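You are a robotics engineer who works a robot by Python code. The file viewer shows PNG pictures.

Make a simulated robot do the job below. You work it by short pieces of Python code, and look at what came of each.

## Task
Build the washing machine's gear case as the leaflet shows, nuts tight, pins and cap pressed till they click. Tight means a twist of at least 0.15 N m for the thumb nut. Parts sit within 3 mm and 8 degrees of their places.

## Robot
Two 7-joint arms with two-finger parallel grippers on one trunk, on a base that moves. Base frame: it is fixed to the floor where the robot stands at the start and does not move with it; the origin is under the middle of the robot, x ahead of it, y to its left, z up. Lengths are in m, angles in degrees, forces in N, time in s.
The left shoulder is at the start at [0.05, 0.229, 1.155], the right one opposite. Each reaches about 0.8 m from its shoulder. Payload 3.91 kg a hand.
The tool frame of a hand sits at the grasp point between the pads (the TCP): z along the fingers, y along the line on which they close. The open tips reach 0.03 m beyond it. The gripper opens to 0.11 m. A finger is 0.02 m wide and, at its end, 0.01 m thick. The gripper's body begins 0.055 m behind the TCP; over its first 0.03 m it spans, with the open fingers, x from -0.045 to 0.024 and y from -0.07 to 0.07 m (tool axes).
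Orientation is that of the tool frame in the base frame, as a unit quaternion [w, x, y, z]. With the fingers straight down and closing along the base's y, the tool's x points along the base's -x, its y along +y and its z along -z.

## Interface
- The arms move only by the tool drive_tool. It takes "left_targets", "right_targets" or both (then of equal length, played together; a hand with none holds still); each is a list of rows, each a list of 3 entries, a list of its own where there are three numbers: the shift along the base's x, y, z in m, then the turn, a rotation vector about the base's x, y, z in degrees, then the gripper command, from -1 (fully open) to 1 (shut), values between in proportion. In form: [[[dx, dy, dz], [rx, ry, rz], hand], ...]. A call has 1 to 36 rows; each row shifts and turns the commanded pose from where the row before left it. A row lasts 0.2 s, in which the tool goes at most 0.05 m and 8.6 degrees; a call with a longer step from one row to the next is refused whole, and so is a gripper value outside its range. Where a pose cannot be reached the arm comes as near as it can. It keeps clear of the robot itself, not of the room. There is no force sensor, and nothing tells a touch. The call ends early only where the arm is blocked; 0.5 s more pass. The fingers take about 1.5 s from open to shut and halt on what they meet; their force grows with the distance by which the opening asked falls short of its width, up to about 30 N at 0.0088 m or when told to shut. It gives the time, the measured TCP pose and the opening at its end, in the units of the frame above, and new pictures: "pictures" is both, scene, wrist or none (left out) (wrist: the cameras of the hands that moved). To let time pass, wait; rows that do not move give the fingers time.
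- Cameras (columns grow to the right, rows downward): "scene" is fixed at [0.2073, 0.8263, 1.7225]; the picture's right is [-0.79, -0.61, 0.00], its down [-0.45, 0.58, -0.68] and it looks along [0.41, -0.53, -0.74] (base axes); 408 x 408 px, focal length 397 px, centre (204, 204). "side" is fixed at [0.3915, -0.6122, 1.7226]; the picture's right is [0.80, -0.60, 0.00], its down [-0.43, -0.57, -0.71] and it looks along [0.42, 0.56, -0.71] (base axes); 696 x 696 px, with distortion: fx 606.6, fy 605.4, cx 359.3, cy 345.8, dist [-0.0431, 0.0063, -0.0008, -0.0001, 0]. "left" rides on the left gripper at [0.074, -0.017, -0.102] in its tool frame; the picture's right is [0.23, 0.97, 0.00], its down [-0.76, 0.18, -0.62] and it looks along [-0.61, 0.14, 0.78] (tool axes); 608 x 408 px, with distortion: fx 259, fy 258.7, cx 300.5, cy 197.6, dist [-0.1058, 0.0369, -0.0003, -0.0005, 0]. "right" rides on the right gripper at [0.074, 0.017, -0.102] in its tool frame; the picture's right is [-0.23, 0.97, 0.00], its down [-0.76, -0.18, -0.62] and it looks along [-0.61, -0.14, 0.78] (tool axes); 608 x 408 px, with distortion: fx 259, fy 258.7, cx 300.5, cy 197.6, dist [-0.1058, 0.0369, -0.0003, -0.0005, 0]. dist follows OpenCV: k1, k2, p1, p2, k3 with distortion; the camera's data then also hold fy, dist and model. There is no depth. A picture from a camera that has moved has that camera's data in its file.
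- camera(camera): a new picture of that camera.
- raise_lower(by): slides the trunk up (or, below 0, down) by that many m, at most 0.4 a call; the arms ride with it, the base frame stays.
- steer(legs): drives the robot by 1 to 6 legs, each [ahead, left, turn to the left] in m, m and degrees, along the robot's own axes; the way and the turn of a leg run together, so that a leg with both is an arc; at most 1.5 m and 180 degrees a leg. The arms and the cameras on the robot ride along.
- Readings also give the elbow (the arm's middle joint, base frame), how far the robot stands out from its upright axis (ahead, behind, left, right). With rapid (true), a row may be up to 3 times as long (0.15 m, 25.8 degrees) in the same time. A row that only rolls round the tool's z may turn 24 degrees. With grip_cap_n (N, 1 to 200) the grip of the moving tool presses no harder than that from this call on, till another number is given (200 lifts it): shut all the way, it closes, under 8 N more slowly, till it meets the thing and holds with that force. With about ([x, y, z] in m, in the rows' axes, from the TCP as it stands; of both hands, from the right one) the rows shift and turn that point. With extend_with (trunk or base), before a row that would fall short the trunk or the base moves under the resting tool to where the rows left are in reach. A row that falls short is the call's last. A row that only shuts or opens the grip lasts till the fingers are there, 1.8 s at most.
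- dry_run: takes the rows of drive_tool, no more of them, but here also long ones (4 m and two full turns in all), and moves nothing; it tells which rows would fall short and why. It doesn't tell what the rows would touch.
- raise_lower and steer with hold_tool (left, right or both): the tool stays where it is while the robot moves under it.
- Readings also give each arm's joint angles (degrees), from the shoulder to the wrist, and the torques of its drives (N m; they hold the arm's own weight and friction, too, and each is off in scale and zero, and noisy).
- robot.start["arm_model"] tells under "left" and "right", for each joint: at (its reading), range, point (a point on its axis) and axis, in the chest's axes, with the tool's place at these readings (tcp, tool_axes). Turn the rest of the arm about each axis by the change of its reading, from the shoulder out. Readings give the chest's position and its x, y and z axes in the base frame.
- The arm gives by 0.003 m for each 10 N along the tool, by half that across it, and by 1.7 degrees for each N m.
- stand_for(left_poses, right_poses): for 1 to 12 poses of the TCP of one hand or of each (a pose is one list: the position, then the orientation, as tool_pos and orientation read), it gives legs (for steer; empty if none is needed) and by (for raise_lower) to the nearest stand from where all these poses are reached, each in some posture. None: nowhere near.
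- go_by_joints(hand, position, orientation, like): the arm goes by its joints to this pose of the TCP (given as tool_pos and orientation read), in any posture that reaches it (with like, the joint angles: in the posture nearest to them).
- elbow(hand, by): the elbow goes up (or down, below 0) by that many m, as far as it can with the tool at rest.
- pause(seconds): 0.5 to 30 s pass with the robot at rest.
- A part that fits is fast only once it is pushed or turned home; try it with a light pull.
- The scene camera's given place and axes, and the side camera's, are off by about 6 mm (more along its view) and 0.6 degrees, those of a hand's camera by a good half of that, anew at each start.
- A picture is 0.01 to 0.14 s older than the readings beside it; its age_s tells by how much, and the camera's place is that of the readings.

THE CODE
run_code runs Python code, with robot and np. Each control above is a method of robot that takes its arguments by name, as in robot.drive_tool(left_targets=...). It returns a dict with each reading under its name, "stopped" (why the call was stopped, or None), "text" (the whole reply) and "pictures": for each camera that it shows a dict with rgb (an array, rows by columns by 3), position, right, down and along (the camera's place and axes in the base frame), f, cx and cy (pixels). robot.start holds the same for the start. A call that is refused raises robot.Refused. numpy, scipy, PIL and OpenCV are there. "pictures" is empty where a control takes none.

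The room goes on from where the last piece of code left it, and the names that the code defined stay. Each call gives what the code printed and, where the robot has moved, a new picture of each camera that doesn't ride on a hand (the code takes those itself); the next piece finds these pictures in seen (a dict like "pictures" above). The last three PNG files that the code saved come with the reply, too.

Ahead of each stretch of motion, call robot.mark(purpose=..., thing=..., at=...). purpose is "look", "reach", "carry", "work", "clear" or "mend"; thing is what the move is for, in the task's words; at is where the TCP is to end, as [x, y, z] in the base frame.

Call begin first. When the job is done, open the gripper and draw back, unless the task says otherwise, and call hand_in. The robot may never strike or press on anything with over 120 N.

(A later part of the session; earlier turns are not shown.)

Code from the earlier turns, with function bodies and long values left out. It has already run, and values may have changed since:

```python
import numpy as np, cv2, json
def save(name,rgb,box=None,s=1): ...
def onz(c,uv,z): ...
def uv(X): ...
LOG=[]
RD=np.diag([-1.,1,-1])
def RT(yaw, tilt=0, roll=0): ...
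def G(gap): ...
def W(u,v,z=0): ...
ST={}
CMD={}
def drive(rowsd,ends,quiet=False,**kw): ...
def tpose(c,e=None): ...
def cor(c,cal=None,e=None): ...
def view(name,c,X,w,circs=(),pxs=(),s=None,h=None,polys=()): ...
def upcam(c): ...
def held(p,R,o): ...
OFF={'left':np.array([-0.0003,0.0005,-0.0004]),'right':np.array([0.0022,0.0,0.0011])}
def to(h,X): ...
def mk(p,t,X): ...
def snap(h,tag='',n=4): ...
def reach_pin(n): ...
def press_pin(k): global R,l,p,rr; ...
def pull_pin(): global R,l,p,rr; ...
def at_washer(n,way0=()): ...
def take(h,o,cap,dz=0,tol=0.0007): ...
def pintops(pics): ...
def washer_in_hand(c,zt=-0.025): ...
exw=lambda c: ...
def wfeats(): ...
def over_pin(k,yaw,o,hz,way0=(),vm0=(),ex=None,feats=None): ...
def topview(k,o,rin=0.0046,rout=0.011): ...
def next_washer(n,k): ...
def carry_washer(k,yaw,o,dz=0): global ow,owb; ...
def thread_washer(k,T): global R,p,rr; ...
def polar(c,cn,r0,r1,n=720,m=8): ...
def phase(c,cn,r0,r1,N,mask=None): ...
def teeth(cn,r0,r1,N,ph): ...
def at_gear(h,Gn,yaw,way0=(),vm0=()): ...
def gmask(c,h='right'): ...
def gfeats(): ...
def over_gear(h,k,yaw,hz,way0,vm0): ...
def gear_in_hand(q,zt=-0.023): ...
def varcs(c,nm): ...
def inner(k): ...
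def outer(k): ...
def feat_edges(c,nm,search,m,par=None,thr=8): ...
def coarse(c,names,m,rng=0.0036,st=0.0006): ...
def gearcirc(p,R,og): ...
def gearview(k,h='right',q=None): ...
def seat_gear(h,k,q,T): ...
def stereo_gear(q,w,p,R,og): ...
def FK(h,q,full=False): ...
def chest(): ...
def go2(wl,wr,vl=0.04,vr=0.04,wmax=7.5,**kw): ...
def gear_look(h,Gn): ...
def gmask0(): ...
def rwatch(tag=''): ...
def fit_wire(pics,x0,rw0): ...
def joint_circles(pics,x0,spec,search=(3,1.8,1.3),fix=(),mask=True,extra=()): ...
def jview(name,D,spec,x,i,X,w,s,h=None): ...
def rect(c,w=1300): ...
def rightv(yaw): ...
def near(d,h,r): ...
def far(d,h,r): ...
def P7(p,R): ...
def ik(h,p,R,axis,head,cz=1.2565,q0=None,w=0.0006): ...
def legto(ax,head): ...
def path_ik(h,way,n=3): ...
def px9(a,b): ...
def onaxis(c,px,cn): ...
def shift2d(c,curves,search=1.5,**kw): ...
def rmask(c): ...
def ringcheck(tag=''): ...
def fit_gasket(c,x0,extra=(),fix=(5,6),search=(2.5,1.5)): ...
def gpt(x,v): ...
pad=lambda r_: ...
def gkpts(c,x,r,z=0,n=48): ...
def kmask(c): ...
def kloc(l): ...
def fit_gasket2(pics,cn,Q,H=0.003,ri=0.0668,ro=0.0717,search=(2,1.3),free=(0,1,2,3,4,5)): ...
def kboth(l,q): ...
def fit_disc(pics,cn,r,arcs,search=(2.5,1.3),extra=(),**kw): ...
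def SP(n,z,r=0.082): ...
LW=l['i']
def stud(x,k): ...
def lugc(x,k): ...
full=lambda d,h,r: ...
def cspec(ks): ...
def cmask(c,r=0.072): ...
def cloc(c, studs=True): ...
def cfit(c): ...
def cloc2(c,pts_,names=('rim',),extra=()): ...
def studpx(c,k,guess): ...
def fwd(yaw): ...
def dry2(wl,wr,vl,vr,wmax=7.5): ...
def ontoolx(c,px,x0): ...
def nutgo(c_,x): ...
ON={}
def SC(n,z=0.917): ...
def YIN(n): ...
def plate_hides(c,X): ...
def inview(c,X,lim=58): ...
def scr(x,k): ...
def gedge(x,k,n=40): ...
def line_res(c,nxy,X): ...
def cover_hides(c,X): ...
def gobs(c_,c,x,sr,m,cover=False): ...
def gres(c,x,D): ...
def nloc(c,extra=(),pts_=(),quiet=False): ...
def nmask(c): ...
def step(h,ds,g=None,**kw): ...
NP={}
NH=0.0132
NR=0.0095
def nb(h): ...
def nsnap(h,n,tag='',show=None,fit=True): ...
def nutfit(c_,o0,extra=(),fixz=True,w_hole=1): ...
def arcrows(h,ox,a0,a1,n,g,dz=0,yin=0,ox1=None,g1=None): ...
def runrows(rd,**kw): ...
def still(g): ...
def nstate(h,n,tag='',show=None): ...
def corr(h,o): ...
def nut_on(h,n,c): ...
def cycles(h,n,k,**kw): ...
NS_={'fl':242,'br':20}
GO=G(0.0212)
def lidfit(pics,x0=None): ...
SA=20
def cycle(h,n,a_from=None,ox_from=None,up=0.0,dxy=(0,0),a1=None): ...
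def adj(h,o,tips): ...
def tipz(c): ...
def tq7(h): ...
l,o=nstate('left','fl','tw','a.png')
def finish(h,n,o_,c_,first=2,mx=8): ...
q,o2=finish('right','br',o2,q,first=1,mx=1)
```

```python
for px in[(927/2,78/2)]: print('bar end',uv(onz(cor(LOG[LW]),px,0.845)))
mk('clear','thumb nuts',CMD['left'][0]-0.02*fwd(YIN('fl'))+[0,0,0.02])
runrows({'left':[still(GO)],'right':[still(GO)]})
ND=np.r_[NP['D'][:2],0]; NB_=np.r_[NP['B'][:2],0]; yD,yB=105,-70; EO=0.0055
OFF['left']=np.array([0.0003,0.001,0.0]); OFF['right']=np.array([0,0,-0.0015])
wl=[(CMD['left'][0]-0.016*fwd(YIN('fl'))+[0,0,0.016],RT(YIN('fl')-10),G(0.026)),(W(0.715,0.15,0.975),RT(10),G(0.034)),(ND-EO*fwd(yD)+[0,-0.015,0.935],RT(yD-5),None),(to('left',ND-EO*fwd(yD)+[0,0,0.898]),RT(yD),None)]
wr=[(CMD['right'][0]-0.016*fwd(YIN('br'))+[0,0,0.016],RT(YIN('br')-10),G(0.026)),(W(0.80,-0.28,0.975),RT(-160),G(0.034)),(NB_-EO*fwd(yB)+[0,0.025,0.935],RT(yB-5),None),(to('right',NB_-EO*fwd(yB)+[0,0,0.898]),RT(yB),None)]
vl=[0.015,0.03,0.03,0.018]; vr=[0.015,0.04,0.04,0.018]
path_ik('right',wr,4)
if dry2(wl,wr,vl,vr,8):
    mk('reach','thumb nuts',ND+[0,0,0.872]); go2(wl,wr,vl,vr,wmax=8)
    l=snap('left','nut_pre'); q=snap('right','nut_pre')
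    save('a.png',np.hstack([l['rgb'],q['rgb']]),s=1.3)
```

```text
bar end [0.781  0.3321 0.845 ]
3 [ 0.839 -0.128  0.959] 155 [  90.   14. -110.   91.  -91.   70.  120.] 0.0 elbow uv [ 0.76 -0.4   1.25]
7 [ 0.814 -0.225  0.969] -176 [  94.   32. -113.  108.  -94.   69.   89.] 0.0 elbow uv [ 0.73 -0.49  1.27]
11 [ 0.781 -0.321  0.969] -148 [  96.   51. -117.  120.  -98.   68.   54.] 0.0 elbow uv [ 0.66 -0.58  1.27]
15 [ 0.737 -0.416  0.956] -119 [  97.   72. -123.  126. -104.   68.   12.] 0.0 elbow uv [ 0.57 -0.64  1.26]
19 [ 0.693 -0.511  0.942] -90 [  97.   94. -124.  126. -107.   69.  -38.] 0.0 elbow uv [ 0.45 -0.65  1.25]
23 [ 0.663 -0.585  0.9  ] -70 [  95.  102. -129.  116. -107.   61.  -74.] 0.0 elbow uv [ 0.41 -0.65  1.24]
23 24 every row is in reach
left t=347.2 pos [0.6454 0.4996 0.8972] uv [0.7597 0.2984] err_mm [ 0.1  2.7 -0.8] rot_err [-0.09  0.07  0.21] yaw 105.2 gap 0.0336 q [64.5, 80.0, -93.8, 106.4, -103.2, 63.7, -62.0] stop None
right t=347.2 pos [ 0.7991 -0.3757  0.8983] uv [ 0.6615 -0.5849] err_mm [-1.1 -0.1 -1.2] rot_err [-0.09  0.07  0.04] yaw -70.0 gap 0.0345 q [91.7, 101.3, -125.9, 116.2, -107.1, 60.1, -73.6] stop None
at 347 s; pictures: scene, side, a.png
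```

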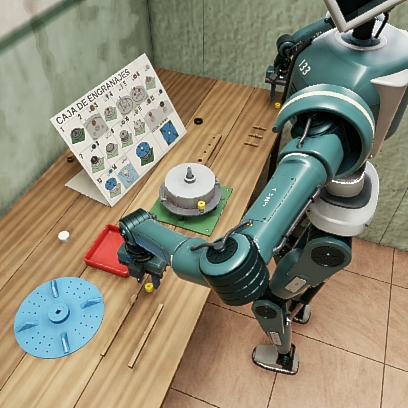

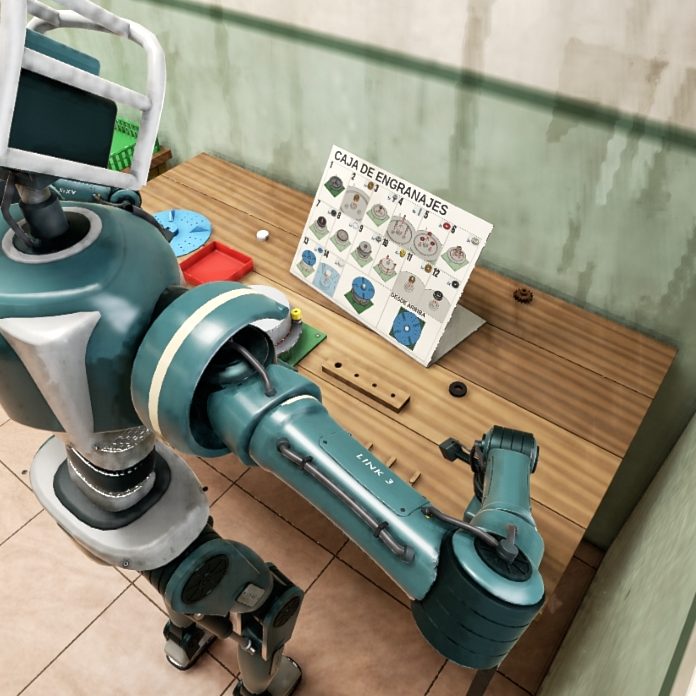

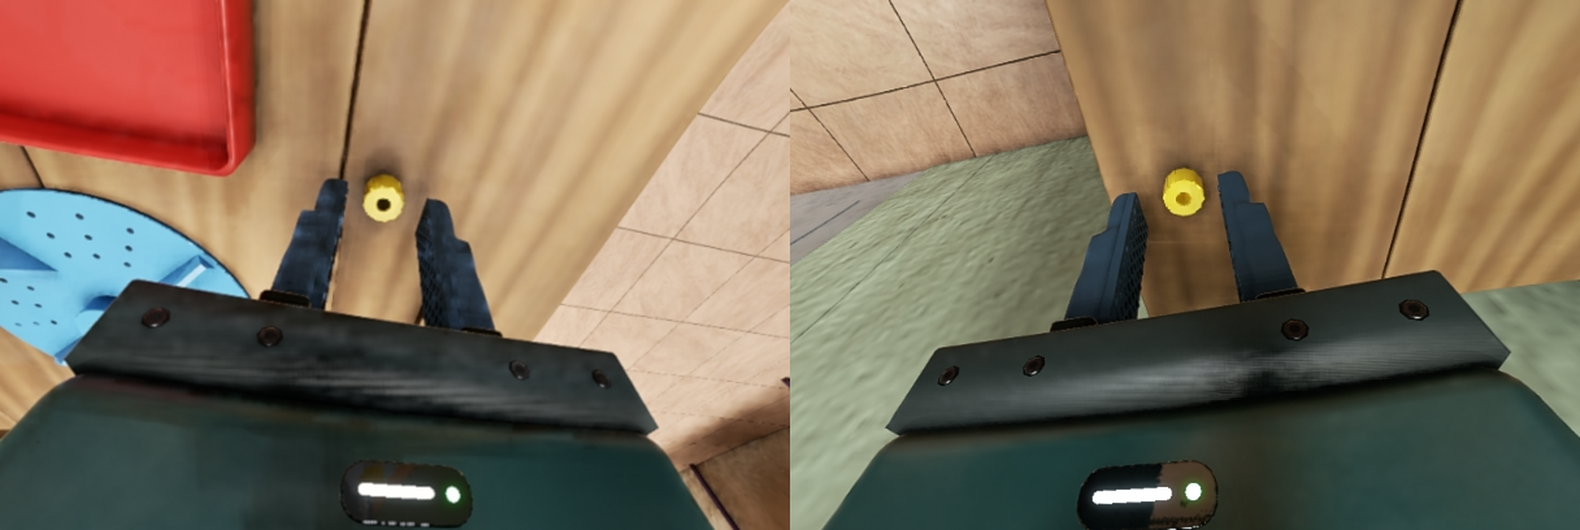

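```python
ZN=0.858; tg={}
for c_ in(l,q):
    h=c_['cam']; p,R=tpose(c_); N_=ND if h=='left' else NB_; o0=RD@R.T@(N_+[0,0,ZN]-p); o_,e,n1,n2=nutfit(c_,o0); print(h,(o0*1000).round(1),(o_*1000).round(1),e,n1,n2)
    tg[h]=CMD[h][0]+R@RD@(o_-[EO,0,ZN-0.8752])
go2([(tg['left'],None,G(0.028))],[(tg['right'],None,G(0.028))],0.013,0.013)
rows={};ends={}; ok=True; ims=[]
for h in('left','right'):
    c_=snap(h,'nut_at'); p,R=tpose(c_); z=ZN-(p[2]+CMD[h][0][2]+OFF[h][2])/2 if False else ZN-p[2]
    o_,e,n1,n2=nutfit(c_,np.array([EO,0,z])); ON[h]=o_; print(h,(o_*1000).round(2),e,n1,n2); ok&=e<0.5 and np.hypot(o_[0]-EO,o_[1])<0.003
    ims.append(view(None,upcam(c_),o_,45,[[*o_,NR],[*(o_-[0,0,NH]),NR]],s=7))
    d=CMD[h][1]@RD@np.array([o_[0]-EO,o_[1],0]); rows[h]=[[[float(a_) for a_ in d],[0,0,0],CMD[h][2]],still(1)]; ends[h]=[CMD[h][0]+d,CMD[h][1],1]
save('a.png',np.hstack(ims))
if ok:
    drive(rows,ends,grip_cap_n=20); ims=[]
    for h in('left','right'):
        c_=snap(h,'nut_grip'); z=(ON[h][2]+ZN-tpose(c_)[0][2])/2; o_,e,n1,n2=nutfit(c_,np.array([EO,0,z])); ON[h]=o_; print(h,(o_*1000).round(2),e,n1,n2)
        ims.append(view(None,upcam(c_),o_,45,[[*o_,NR],[*(o_-[0,0,NH]),NR]],s=7))
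    save('b.png',np.hstack(ims))
```

```text
left [  4.   -0.7 -39.8] [  3.6   0.7 -39.8] 0.2 24 19
right [  5.3   1.3 -40.4] [  4.3   0.5 -40.4] 0.23 24 20
left t=348.2 pos [0.6454 0.4974 0.8755] uv [0.7591 0.2963] err_mm [0.3 2.5 0.1] rot_err [-0.18  0.14  0.21] yaw 105.2 gap 0.0282 q [62.1, 77.9, -94.9, 104.1, -104.8, 60.6, -61.1] stop None
right t=348.2 pos [ 0.8004 -0.375   0.8761] uv [ 0.663  -0.5846] err_mm [ 0.2 -0.7 -0.2] rot_err [-0.25  0.04  0.04] yaw -70.0 gap 0.0279 q [89.6, 97.4, -128.8, 113.5, -108.1, 54.7, -71.4] stop None
left [  6.54   0.55 -17.16] 0.22 24 20
right [  5.9   -1.34 -18.11] 0.27 21 20
left t=349.3 pos [0.6436 0.4969 0.8743] uv [0.7572 0.2963] err_mm [-0.7  1.2 -1.1] rot_err [-0.25  0.05  0.11] yaw 105.1 gap 0.0182 q [62.0, 78.1, -94.9, 104.2, -104.8, 60.5, -61.3] stop None
right t=349.3 pos [ 0.7995 -0.3758  0.8754] uv [ 0.6619 -0.5851] err_mm [ 0.4 -0.6 -0.9] rot_err [-0.16 -0.03  0.04] yaw -70.0 gap 0.0186 q [89.4, 97.7, -128.8, 113.7, -108.3, 54.7, -71.4] stop None
left [  5.86   0.09 -16.99] 0.23 24 20
right [  6.43  -0.06 -17.62] 0.17 24 20
at 349 s; pictures: scene, side, a.png, b.png
```

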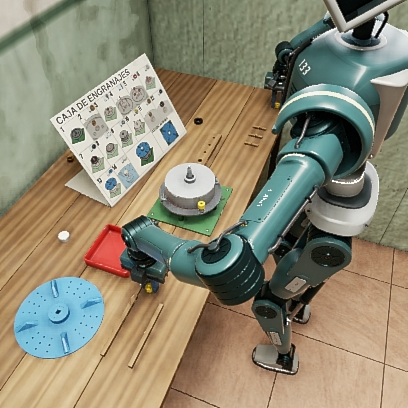

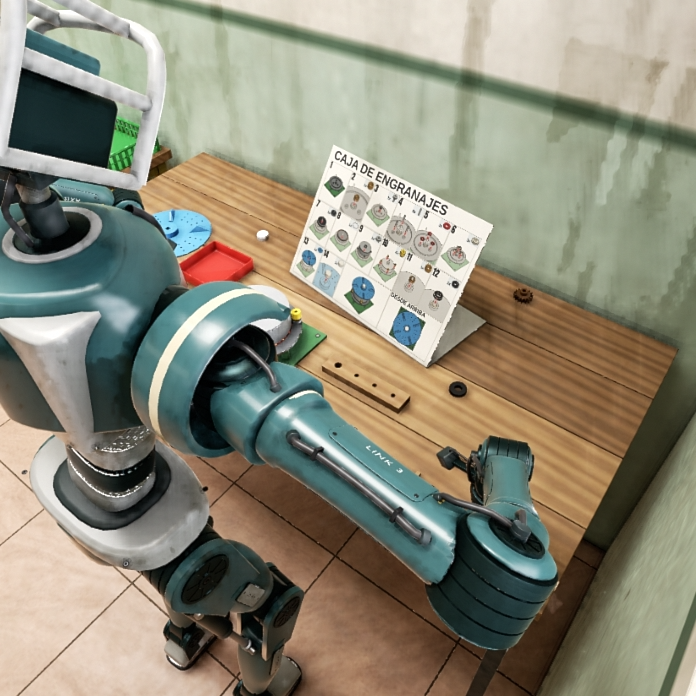

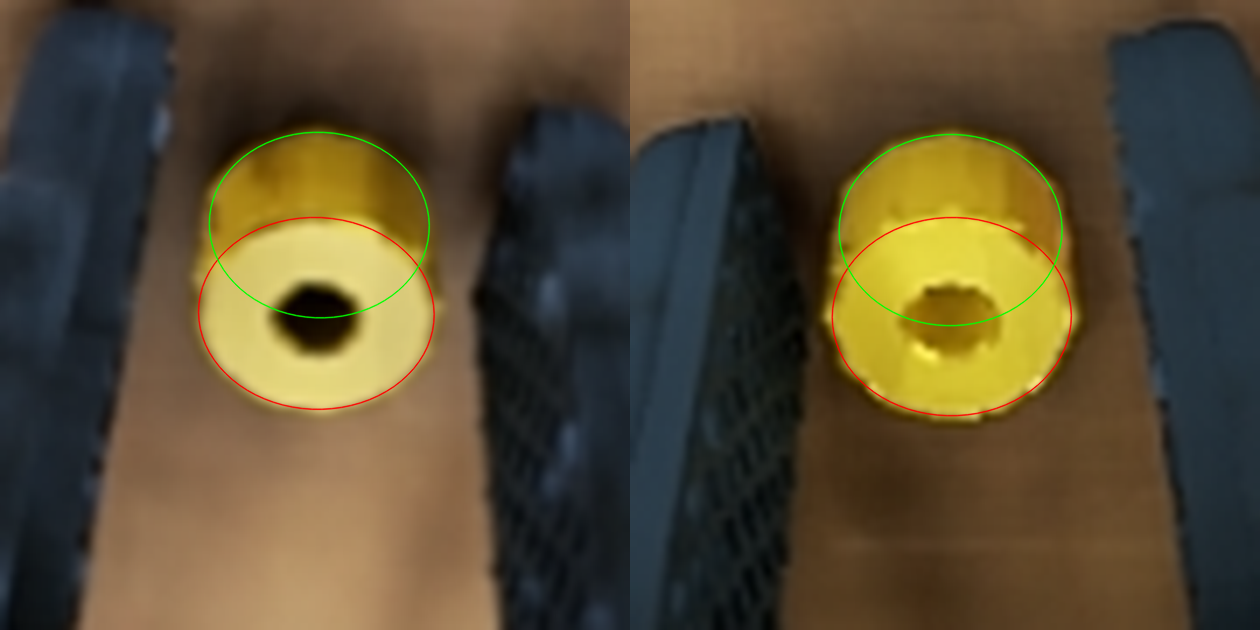

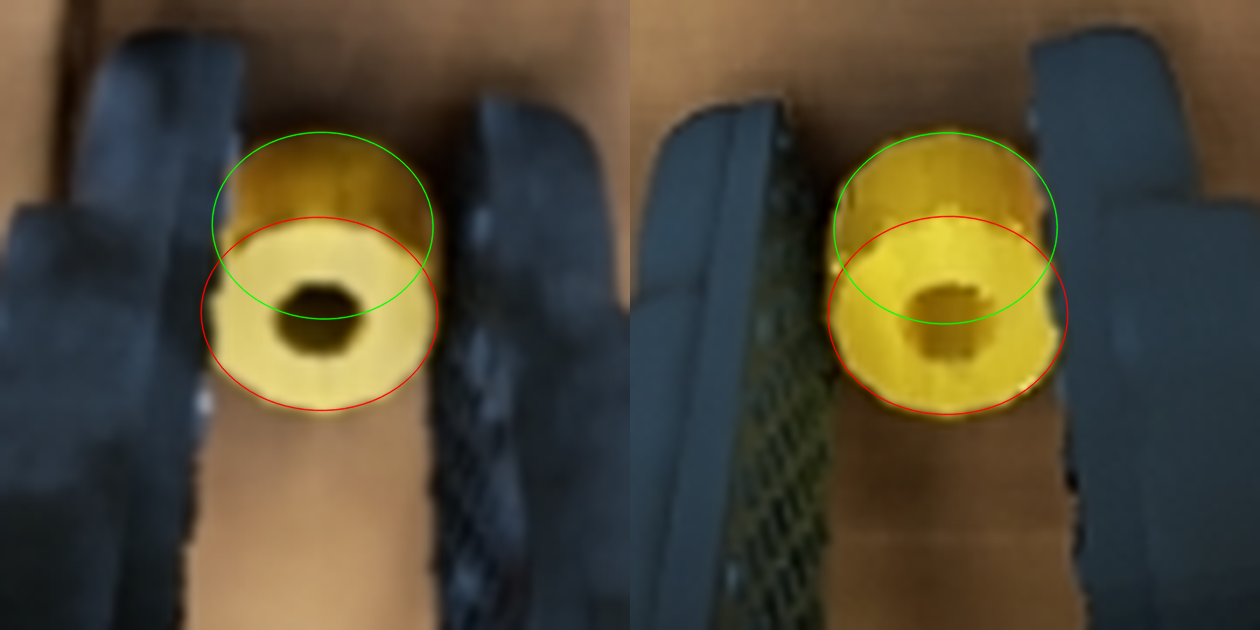

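```python
NN={'left':'bl','right':'fr'}; A0=18; TG={}; RR={}
OFF['left']=np.array([0.0003,0.001,-0.0003]); OFF['right']=np.array([0,0.0005,-0.0012])
for h,n in NN.items():
    RR[h]=RT(YIN(n)+A0); TG[h]=to(h,SC(n,0.917+0.008)-0.003*fwd(YIN(n))-RR[h]@RD@nb(h))
wl=[(CMD['left'][0]+[0.004,-0.004,0.055],RT(125),None),(W(0.83,0.16,0.975),RT(200),None),(TG['left']-0.02*fwd(YIN('bl'))+[0,0,0.01],RT(YIN('bl')+A0-6),None),(TG['left'],RR['left'],None)]
wr=[(CMD['right'][0]+[0,0.01,0.055],RT(-55),None),(W(0.69,-0.30,0.975),RT(15),None),(TG['right']-0.02*fwd(YIN('fr'))+[0,0,0.01],RT(YIN('fr')+A0-6),None),(TG['right'],RR['right'],None)]
vl=[0.025,0.03,0.03,0.01]; vr=[0.025,0.04,0.04,0.01]
if dry2(wl,wr,vl,vr,8):
    mk('carry','thumb nuts',TG['left']-[0,0,0.02]); go2(wl,wr,vl,vr,wmax=8)
    l=nsnap('left','bl','nut_over'); q=nsnap('right','fr','nut_over'); print(lidfit([l,q]))
    ims=[view(None,cor(c_),SC(n,0.91),100,[[*SC(n),0.0027],[*SC(n,0.9008),0.0027],[*held(*tpose(c_),ON[c_['cam']]),NR]],s=3.5) for c_,n in((l,'bl'),(q,'fr'))]; save('a.png',np.hstack(ims))
```

```text
23 23 every row is in reach
left t=354.4 pos [0.7905 0.2903 0.9604] uv [0.8402 0.0568] err_mm [ 0.   0.9 -0.4] rot_err [0.09 0.07 0.1 ] yaw -100.3 gap 0.0182 q [72.0, 43.2, -86.5, 104.7, -104.9, 84.8, 124.9] stop None
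right t=354.4 pos [0.7084 0.1275 0.9618] uv [ 0.7157 -0.0764] err_mm [ 0.7 -0.8 -0.5] rot_err [-0.1  -0.23  0.01] yaw 79.6 gap 0.0186 q [86.1, 6.6, -106.1, 108.3, -99.2, 75.8, -139.5] stop None
left nut bottom off stud top [1.23 2.44 8.6 ] pose-cmd [0.1 0.8 0.3] yaw 18.1 gap 0.0182 in hand [  5.87   0.2  -16.99] 0.28 tq [12.99, 1.03, 6.77, 0.78, -0.05, 0.13, 0.03] t 354.4
right nut bottom off stud top [ 0.69 -3.96  8.18] pose-cmd [ 2.  -0.7 -1. ] yaw 18.0 gap 0.0186 in hand [  6.44  -0.02 -17.62] 0.21 tq [11.29, -1.11, 6.48, 0.87, 0.07, -0.01, -0.04] t 354.4
(array([-0.83,  0.2 ]), np.float64(71.77), 0.54, [66, 40])
at 354 s; pictures: scene, side, a.png
```

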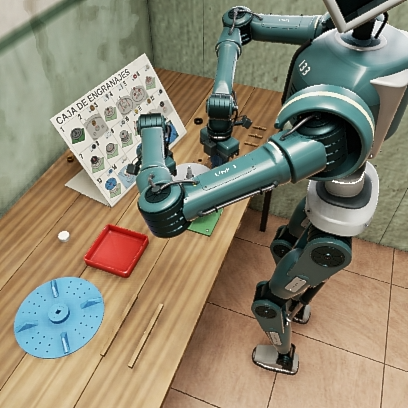

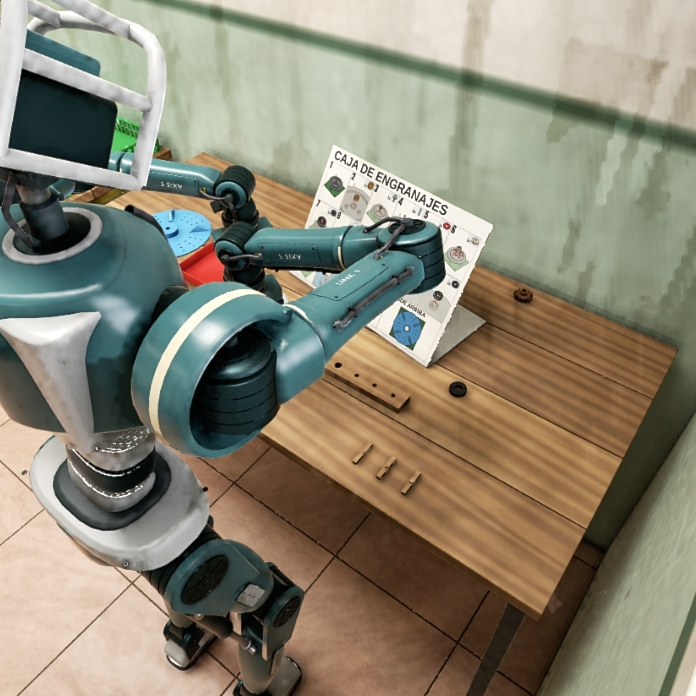

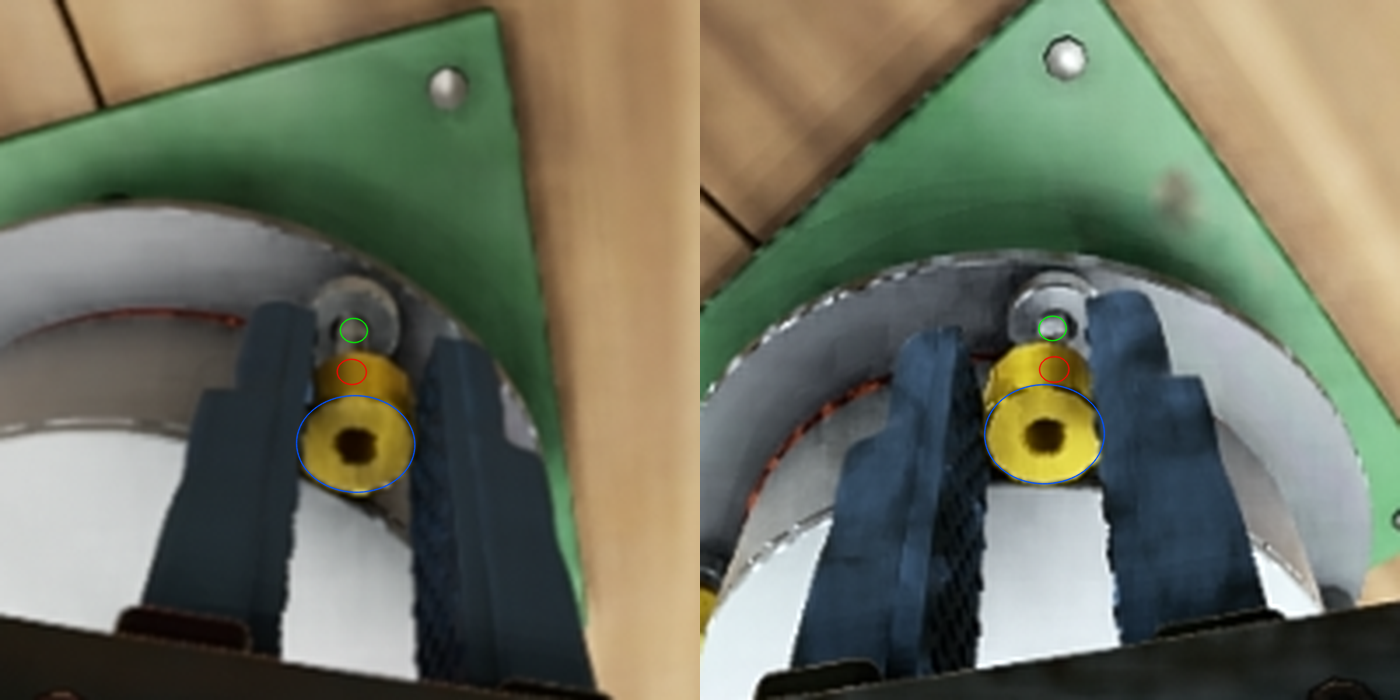

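```python
CC={'left':l,'right':q}
def off_(h,z=0.917): p,R=tpose(CC[h]); return SC(NN[h],z)-held(p,R,nb(h))
def step2(ds,**kw):
    rows={h:[[[float(a_) for a_ in d],[0,0,0],CMD[h][2]] for d in ds[h]] for h in ds}; return runrows(rows,**kw)
out={h:-0.0003*fwd(YIN(NN[h])) for h in NN}
go2([(CMD['left'][0]+off_('left',0.9188)+out['left'],None,None)],[(CMD['right'][0]+off_('right',0.9188)+out['right'],None,None)],0.004,0.004,quiet=True)
for h in NN: CC[h]=nsnap(h,NN[h],'nut_low')
D_={h:off_(h) for h in NN}
if max(np.linalg.norm(d[:2]) for d in D_.values())<0.0022:
    step2({h:[[d[0],d[1],-0.0003],[0,0,d[2]-0.0004],[0,0,-0.0018]] for h,d in D_.items()})
    for h in NN: CC[h]=nsnap(h,NN[h],'nut_on','a.png' if h=='left' else 'b.png')
```

```text
left nut bottom off stud top [1.12 0.62 1.83] pose-cmd [1.1 1.2 0.3] yaw 18.0 gap 0.0182 in hand [  5.88   0.01 -16.98] 0.24 tq [12.57, 1.66, 6.72, 1.24, -0.04, 0.07, 0.02] t 355.5
right nut bottom off stud top [-0.61  0.32  1.39] pose-cmd [ 1.6 -0.1 -1.4] yaw 18.0 gap 0.0186 in hand [  6.47  -0.04 -17.62] 0.16 tq [12.19, -0.94, 6.43, 1.5, 0.03, -0.03, 0.05] t 355.5
left nut bottom off stud top [-0.6   0.1  -2.76] pose-cmd [0.5 1.3 0.1] yaw 18.1 gap 0.0182 in hand [  5.79   0.03 -16.99] 0.19 tq [12.14, 1.0, 5.87, 1.16, 0.15, 0.37, 0.08] t 356.6
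right nut bottom off stud top [ 0.14 -0.45 -2.41] pose-cmd [ 1.7 -0.6 -1.3] yaw 18.0 gap 0.0186 in hand [  6.46   0.04 -17.62] 0.14 tq [11.52, -0.8, 5.5, 1.31, 0.22, 0.38, 0.09] t 356.6
at 357 s; pictures: scene, side, a.png, b.png
```

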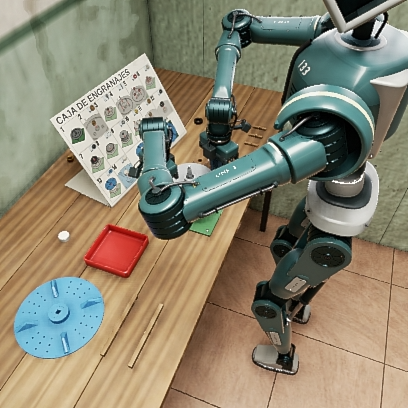

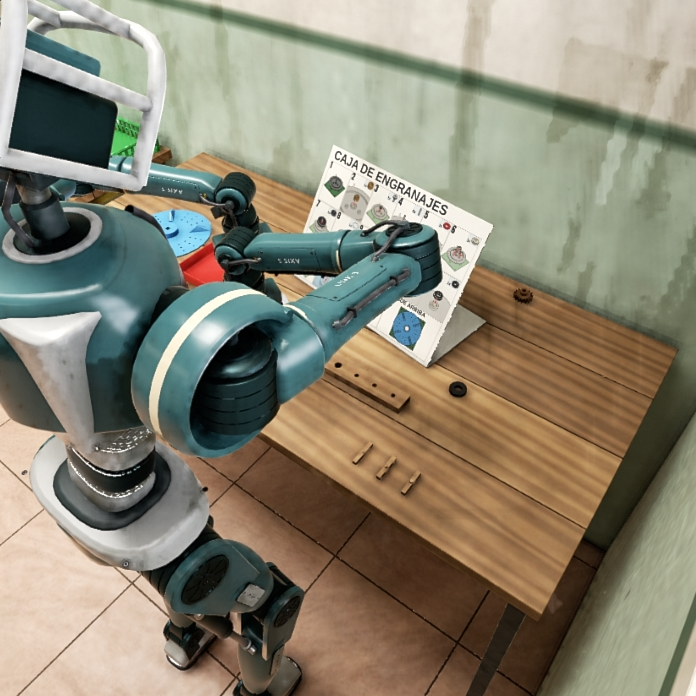

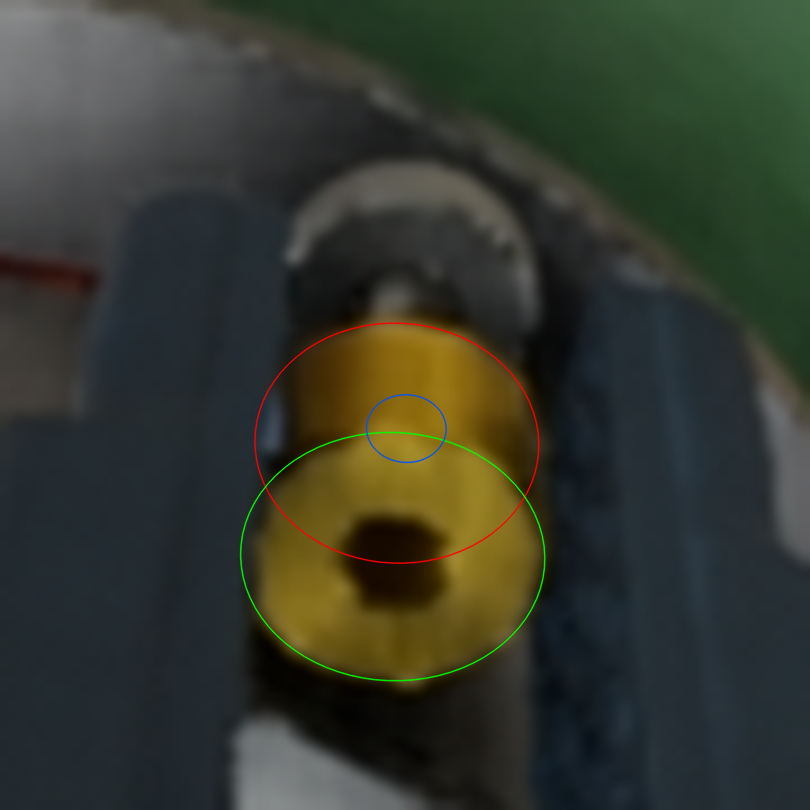

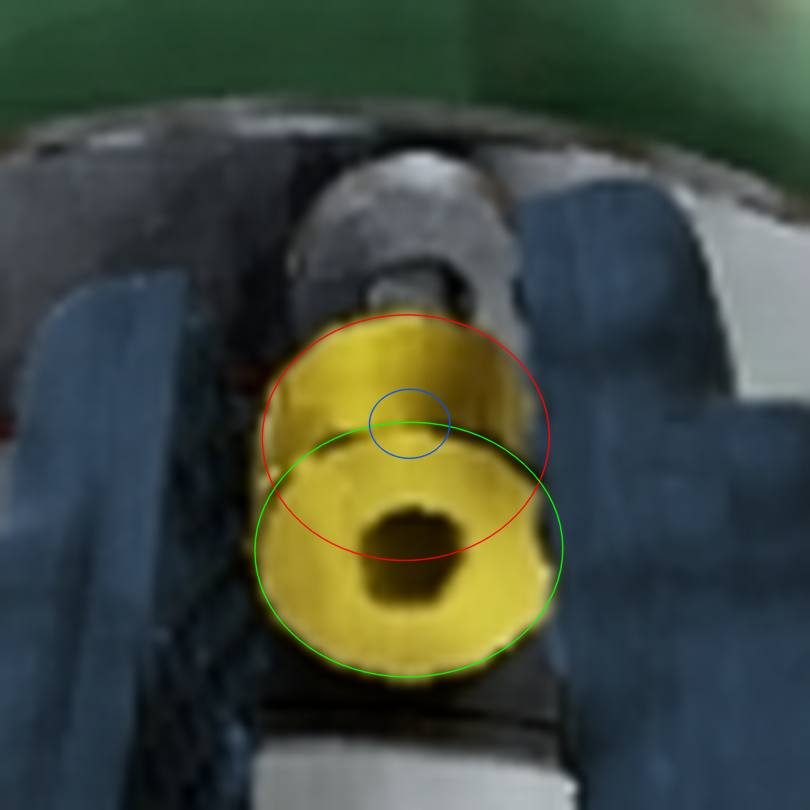

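```python
D_={h:off_(h,0.917-0.0116-0.0016) for h in NN}
step2({h:[[0.7*d[0],0.7*d[1],d[2]*0.2],[0,0,d[2]*0.3],[0,0,d[2]*0.3],[0,0,d[2]*0.2]] for h,d in D_.items()})
for h in NN: CC[h]=nsnap(h,NN[h],'nut_on2')
if all(off_(h)[2]>0.0105 for h in NN):
    mk('work','thumb nuts',CMD['left'][0])
    runrows({h:arcrows(h,ON[h][0],A0,-SA,5,1,0,YIN(NN[h])) for h in NN})
    NS_={'bl':38,'fr':38}; OO={}
    for h in NN: CC[h],OO[h]=nstate(h,NN[h],'tw','a.png' if h=='left' else 'b.png')
```

```text
left nut bottom off stud top [ -0.11  -0.08 -11.95] pose-cmd [0.8 1.1 1.3] yaw 18.1 gap 0.0181 in hand [  5.83  -0.24 -16.99] 0.24 tq [11.91, 0.13, 6.28, 0.04, -0.69, -0.82, 0.05] t 357.7
right nut bottom off stud top [  0.3    0.02 -12.04] pose-cmd [ 1.8 -0.4 -0.2] yaw 17.8 gap 0.0186 in hand [  6.5    0.09 -17.62] 0.17 tq [9.44, -2.89, 5.48, 1.77, 0.64, -0.28, 0.04] t 357.7
left bl nut top 923.04 stud in tool [  5.7  -0.1 -16.6] tips 909.9 yaw -19.7 lag 0.13 gap 0.018 tq [0.42, -0.22, -0.4, 0.01] t 359.2 None
right fr nut top 923.55 stud in tool [  6.5   0.  -17.3] tips 911.1 yaw -19.9 lag -0.02 gap 0.0186 tq [2.78, 0.54, -0.49, 0.03] t 359.2 None
at 359 s; pictures: scene, side, a.png, b.png
```

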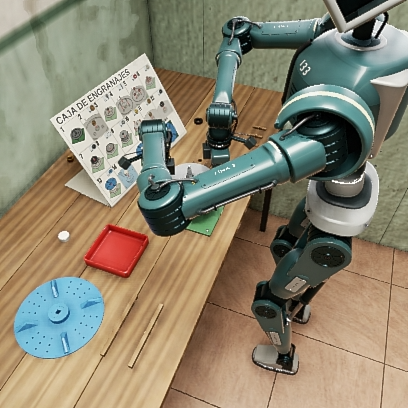

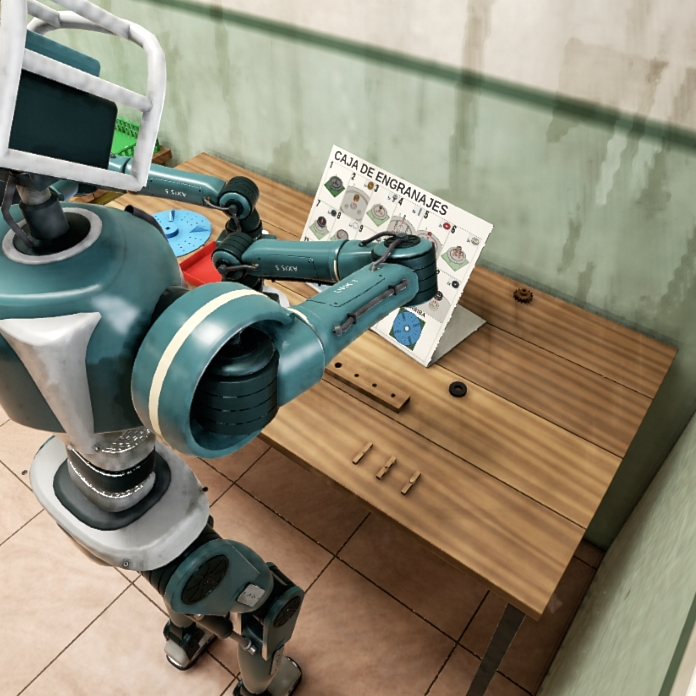

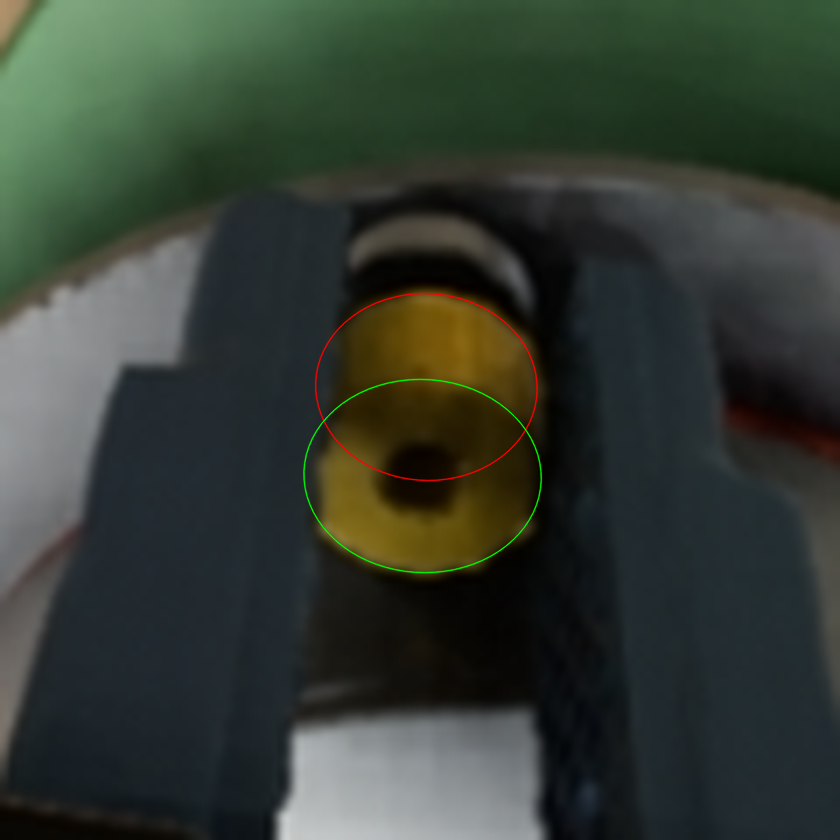

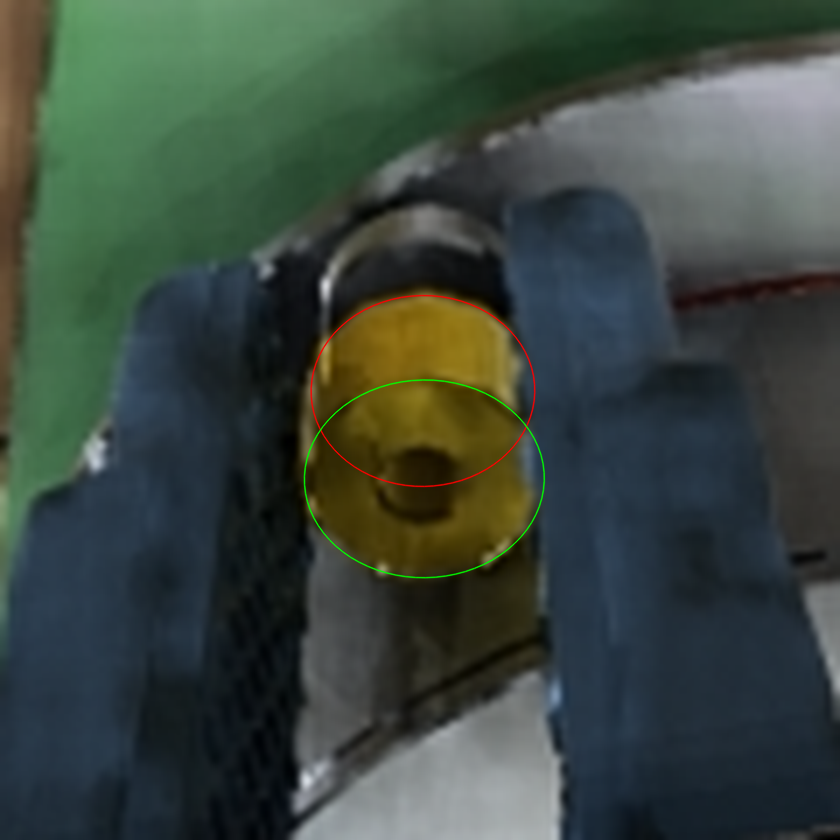

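```python
def both(k,cap=20,dt=0.0):
    runrows({h:cycles(h,NN[h],k,**adj(h,OO[h],tipz(CC[h])+dt)) for h in NN},rapid=True,grip_cap_n=cap)
    for h in NN: NS_[NN[h]]+=40*k; CC[h],OO[h]=nstate(h,NN[h],'tw','a.png' if h=='left' else 'b.png')
    print('   ',NS_,'twist',[round(tq7(h),2) for h in NN])
for it in range(4):
    both(6)
    if ST['stopped'] or max(tq7(h) for h in NN)>0.15: break
```

```text
left bl nut top 922.96 stud in tool [  6.7  -0.2 -15.8] tips 909.0 yaw -19.8 lag -0.02 gap 0.0183 tq [1.19, 0.06, -0.24, 0.04] t 368.8 None
right fr nut top 922.96 stud in tool [  7.2  -0.  -15.5] tips 908.8 yaw -19.4 lag 0.49 gap 0.0185 tq [2.31, 0.19, -1.0, 0.05] t 368.8 None
    {'bl': 278, 'fr': 278} twist [-0.03, 0.0]
left bl nut top 922.28 stud in tool [  6.1  -0.1 -17.1] tips 909.6 yaw -19.7 lag -0.02 gap 0.0187 tq [0.67, -0.14, 0.11, 0.0] t 378.3 None
right fr nut top 922.69 stud in tool [  6.2   0.  -17. ] tips 910.0 yaw -19.9 lag -0.02 gap 0.0174 tq [1.64, 0.04, -0.03, 0.05] t 378.3 None
    {'bl': 518, 'fr': 518} twist [0.01, 0.0]
left bl nut top 921.92 stud in tool [  6.9  -0.1 -16.4] tips 908.6 yaw -20.0 lag -0.13 gap 0.0187 tq [1.62, 0.2, -0.46, 0.03] t 387.6 None
right fr nut top 922.33 stud in tool [  9.7  -0.2 -17.2] tips 909.9 yaw -19.6 lag 0.35 gap 0.0183 tq [0.53, -0.75, -1.18, 0.02] t 387.6 None
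    {'bl': 758, 'fr': 758} twist [-0.02, -0.03]
left bl nut top 921.54 stud in tool [  7.4  -0.1 -17.6] tips 909.5 yaw -19.9 lag 0.09 gap 0.0182 tq [0.89, 0.03, -0.24, 0.06] t 397.4 None
right fr nut top 922.02 stud in tool [  6.4  -0.1 -16.9] tips 909.2 yaw -20.0 lag -0.02 gap 0.0187 tq [2.09, 0.21, -0.44, 0.1] t 397.4 None
    {'bl': 998, 'fr': 998} twist [-0.05, 0.05]
at 397 s; pictures: scene, side, a.png, b.png
```

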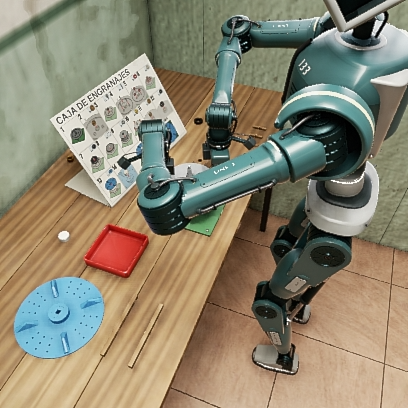

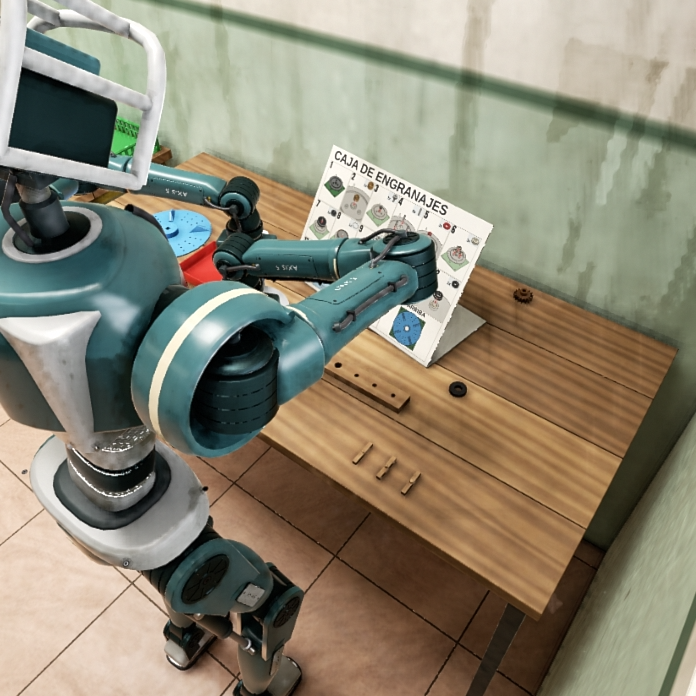

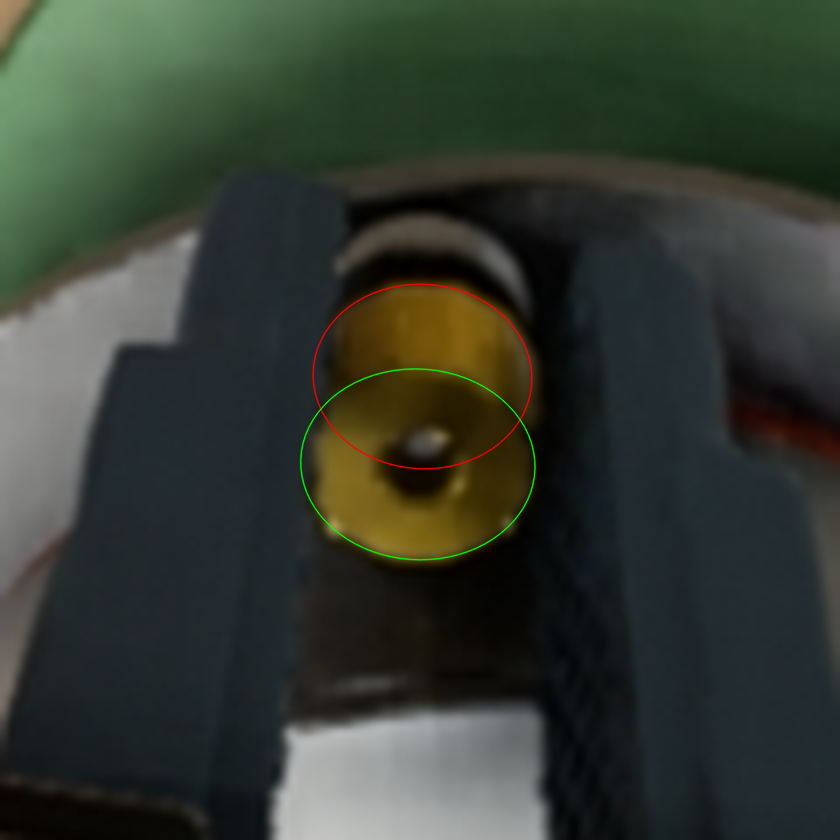

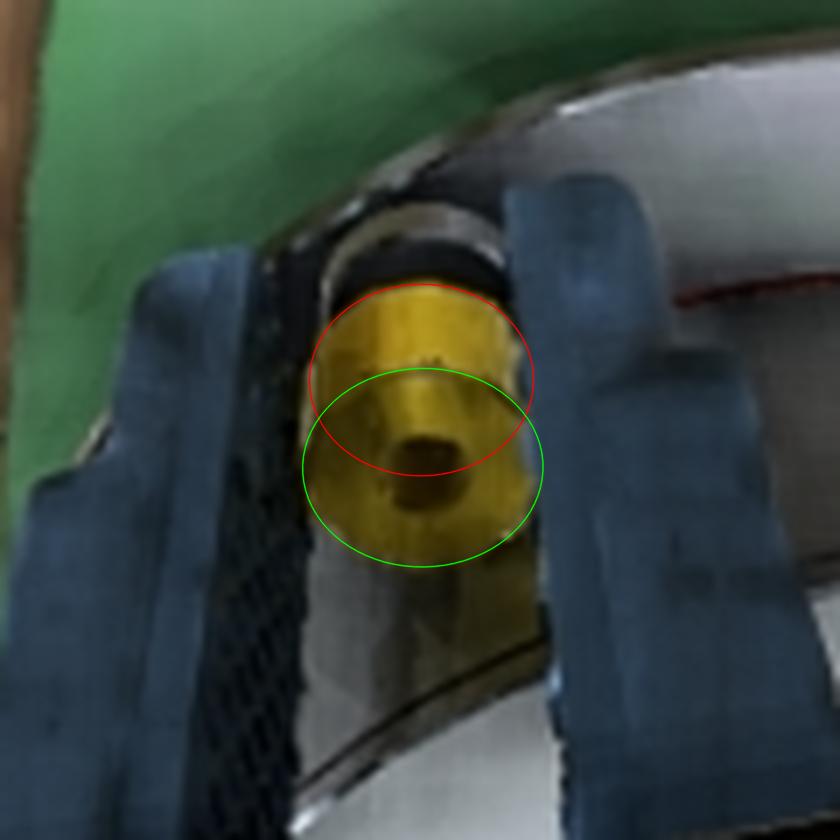

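```python
import inspect
robot.mark(purpose="work",thing="thumb nuts",at=[float(x) for x in CMD['left'][0]])
both(6)
both(6)
```

```text
left bl nut top 921.05 stud in tool [  7.1  -0.  -18.7] tips 910.0 yaw -19.9 lag -0.13 gap 0.0185 tq [0.41, -0.02, 0.51, -0.02] t 407.1 None
right fr nut top 921.48 stud in tool [  6.4  -0.  -17.2] tips 909.0 yaw -19.8 lag 0.24 gap 0.0187 tq [0.25, -0.31, -0.11, 0.07] t 407.1 None
    {'bl': 1238, 'fr': 1238} twist [0.03, 0.02]
left bl nut top 920.36 stud in tool [  6.1  -0.1 -17.7] tips 908.4 yaw -20.0 lag -0.13 gap 0.0186 tq [0.77, -0.31, 0.26, 0.05] t 417.4 None
right fr nut top 920.91 stud in tool [  6.3  -0.  -18.6] tips 909.8 yaw -19.9 lag -0.02 gap 0.0173 tq [2.31, 0.36, -0.44, 0.08] t 417.4 None
    {'bl': 1478, 'fr': 1478} twist [-0.04, 0.03]
at 417 s; pictures: scene, side, a.png, b.png
```

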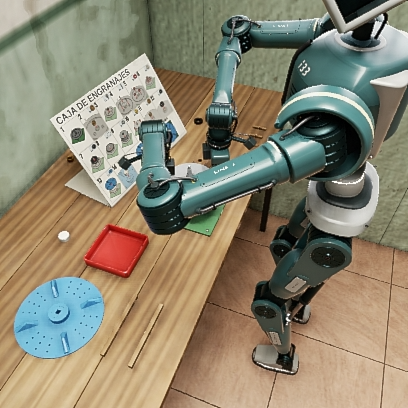

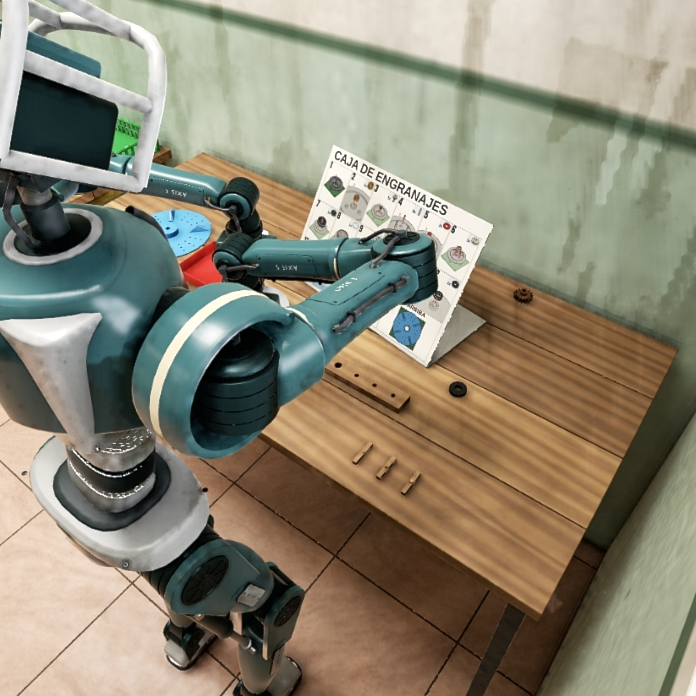

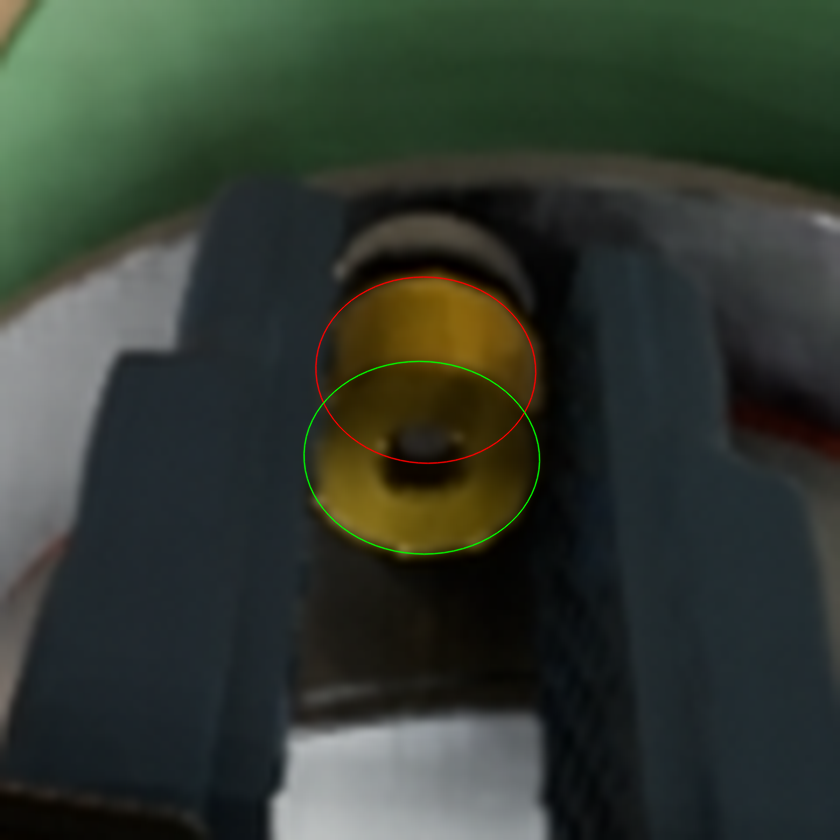

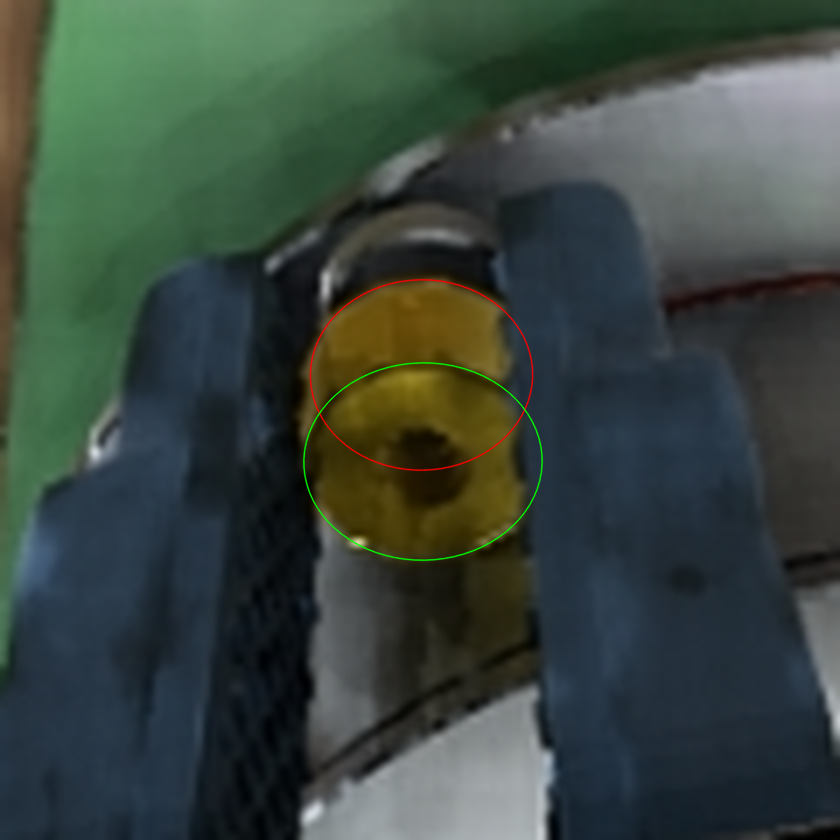

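```python
both(6)
if max(tq7(h) for h in NN)<0.1: both(4)
```

```text
left bl nut top 919.87 stud in tool [  5.8  -0.  -19.4] tips 909.6 yaw -20.0 lag -0.13 gap 0.0175 tq [0.98, -0.17, 0.06, 0.05] t 427.3 None
right fr nut top 920.69 stud in tool [  7.1   0.2 -18. ] tips 909.0 yaw -20.2 lag -0.27 gap 0.0173 tq [1.48, -0.11, -0.66, 0.06] t 427.3 None
    {'bl': 1718, 'fr': 1718} twist [-0.04, 0.01]
left bl nut top 919.62 stud in tool [  5.8  -0.1 -19.9] tips 909.8 yaw -19.8 lag 0.09 gap 0.0185 tq [-0.32, -0.62, 0.05, 0.0] t 433.8 None
right fr nut top 920.22 stud in tool [  7.3   0.1 -18.7] tips 909.2 yaw -20.1 lag -0.13 gap 0.0186 tq [1.58, -0.16, -0.7, 0.01] t 433.8 None
    {'bl': 1878, 'fr': 1878} twist [0.01, -0.04]
at 434 s; pictures: scene, side, a.png, b.png
```

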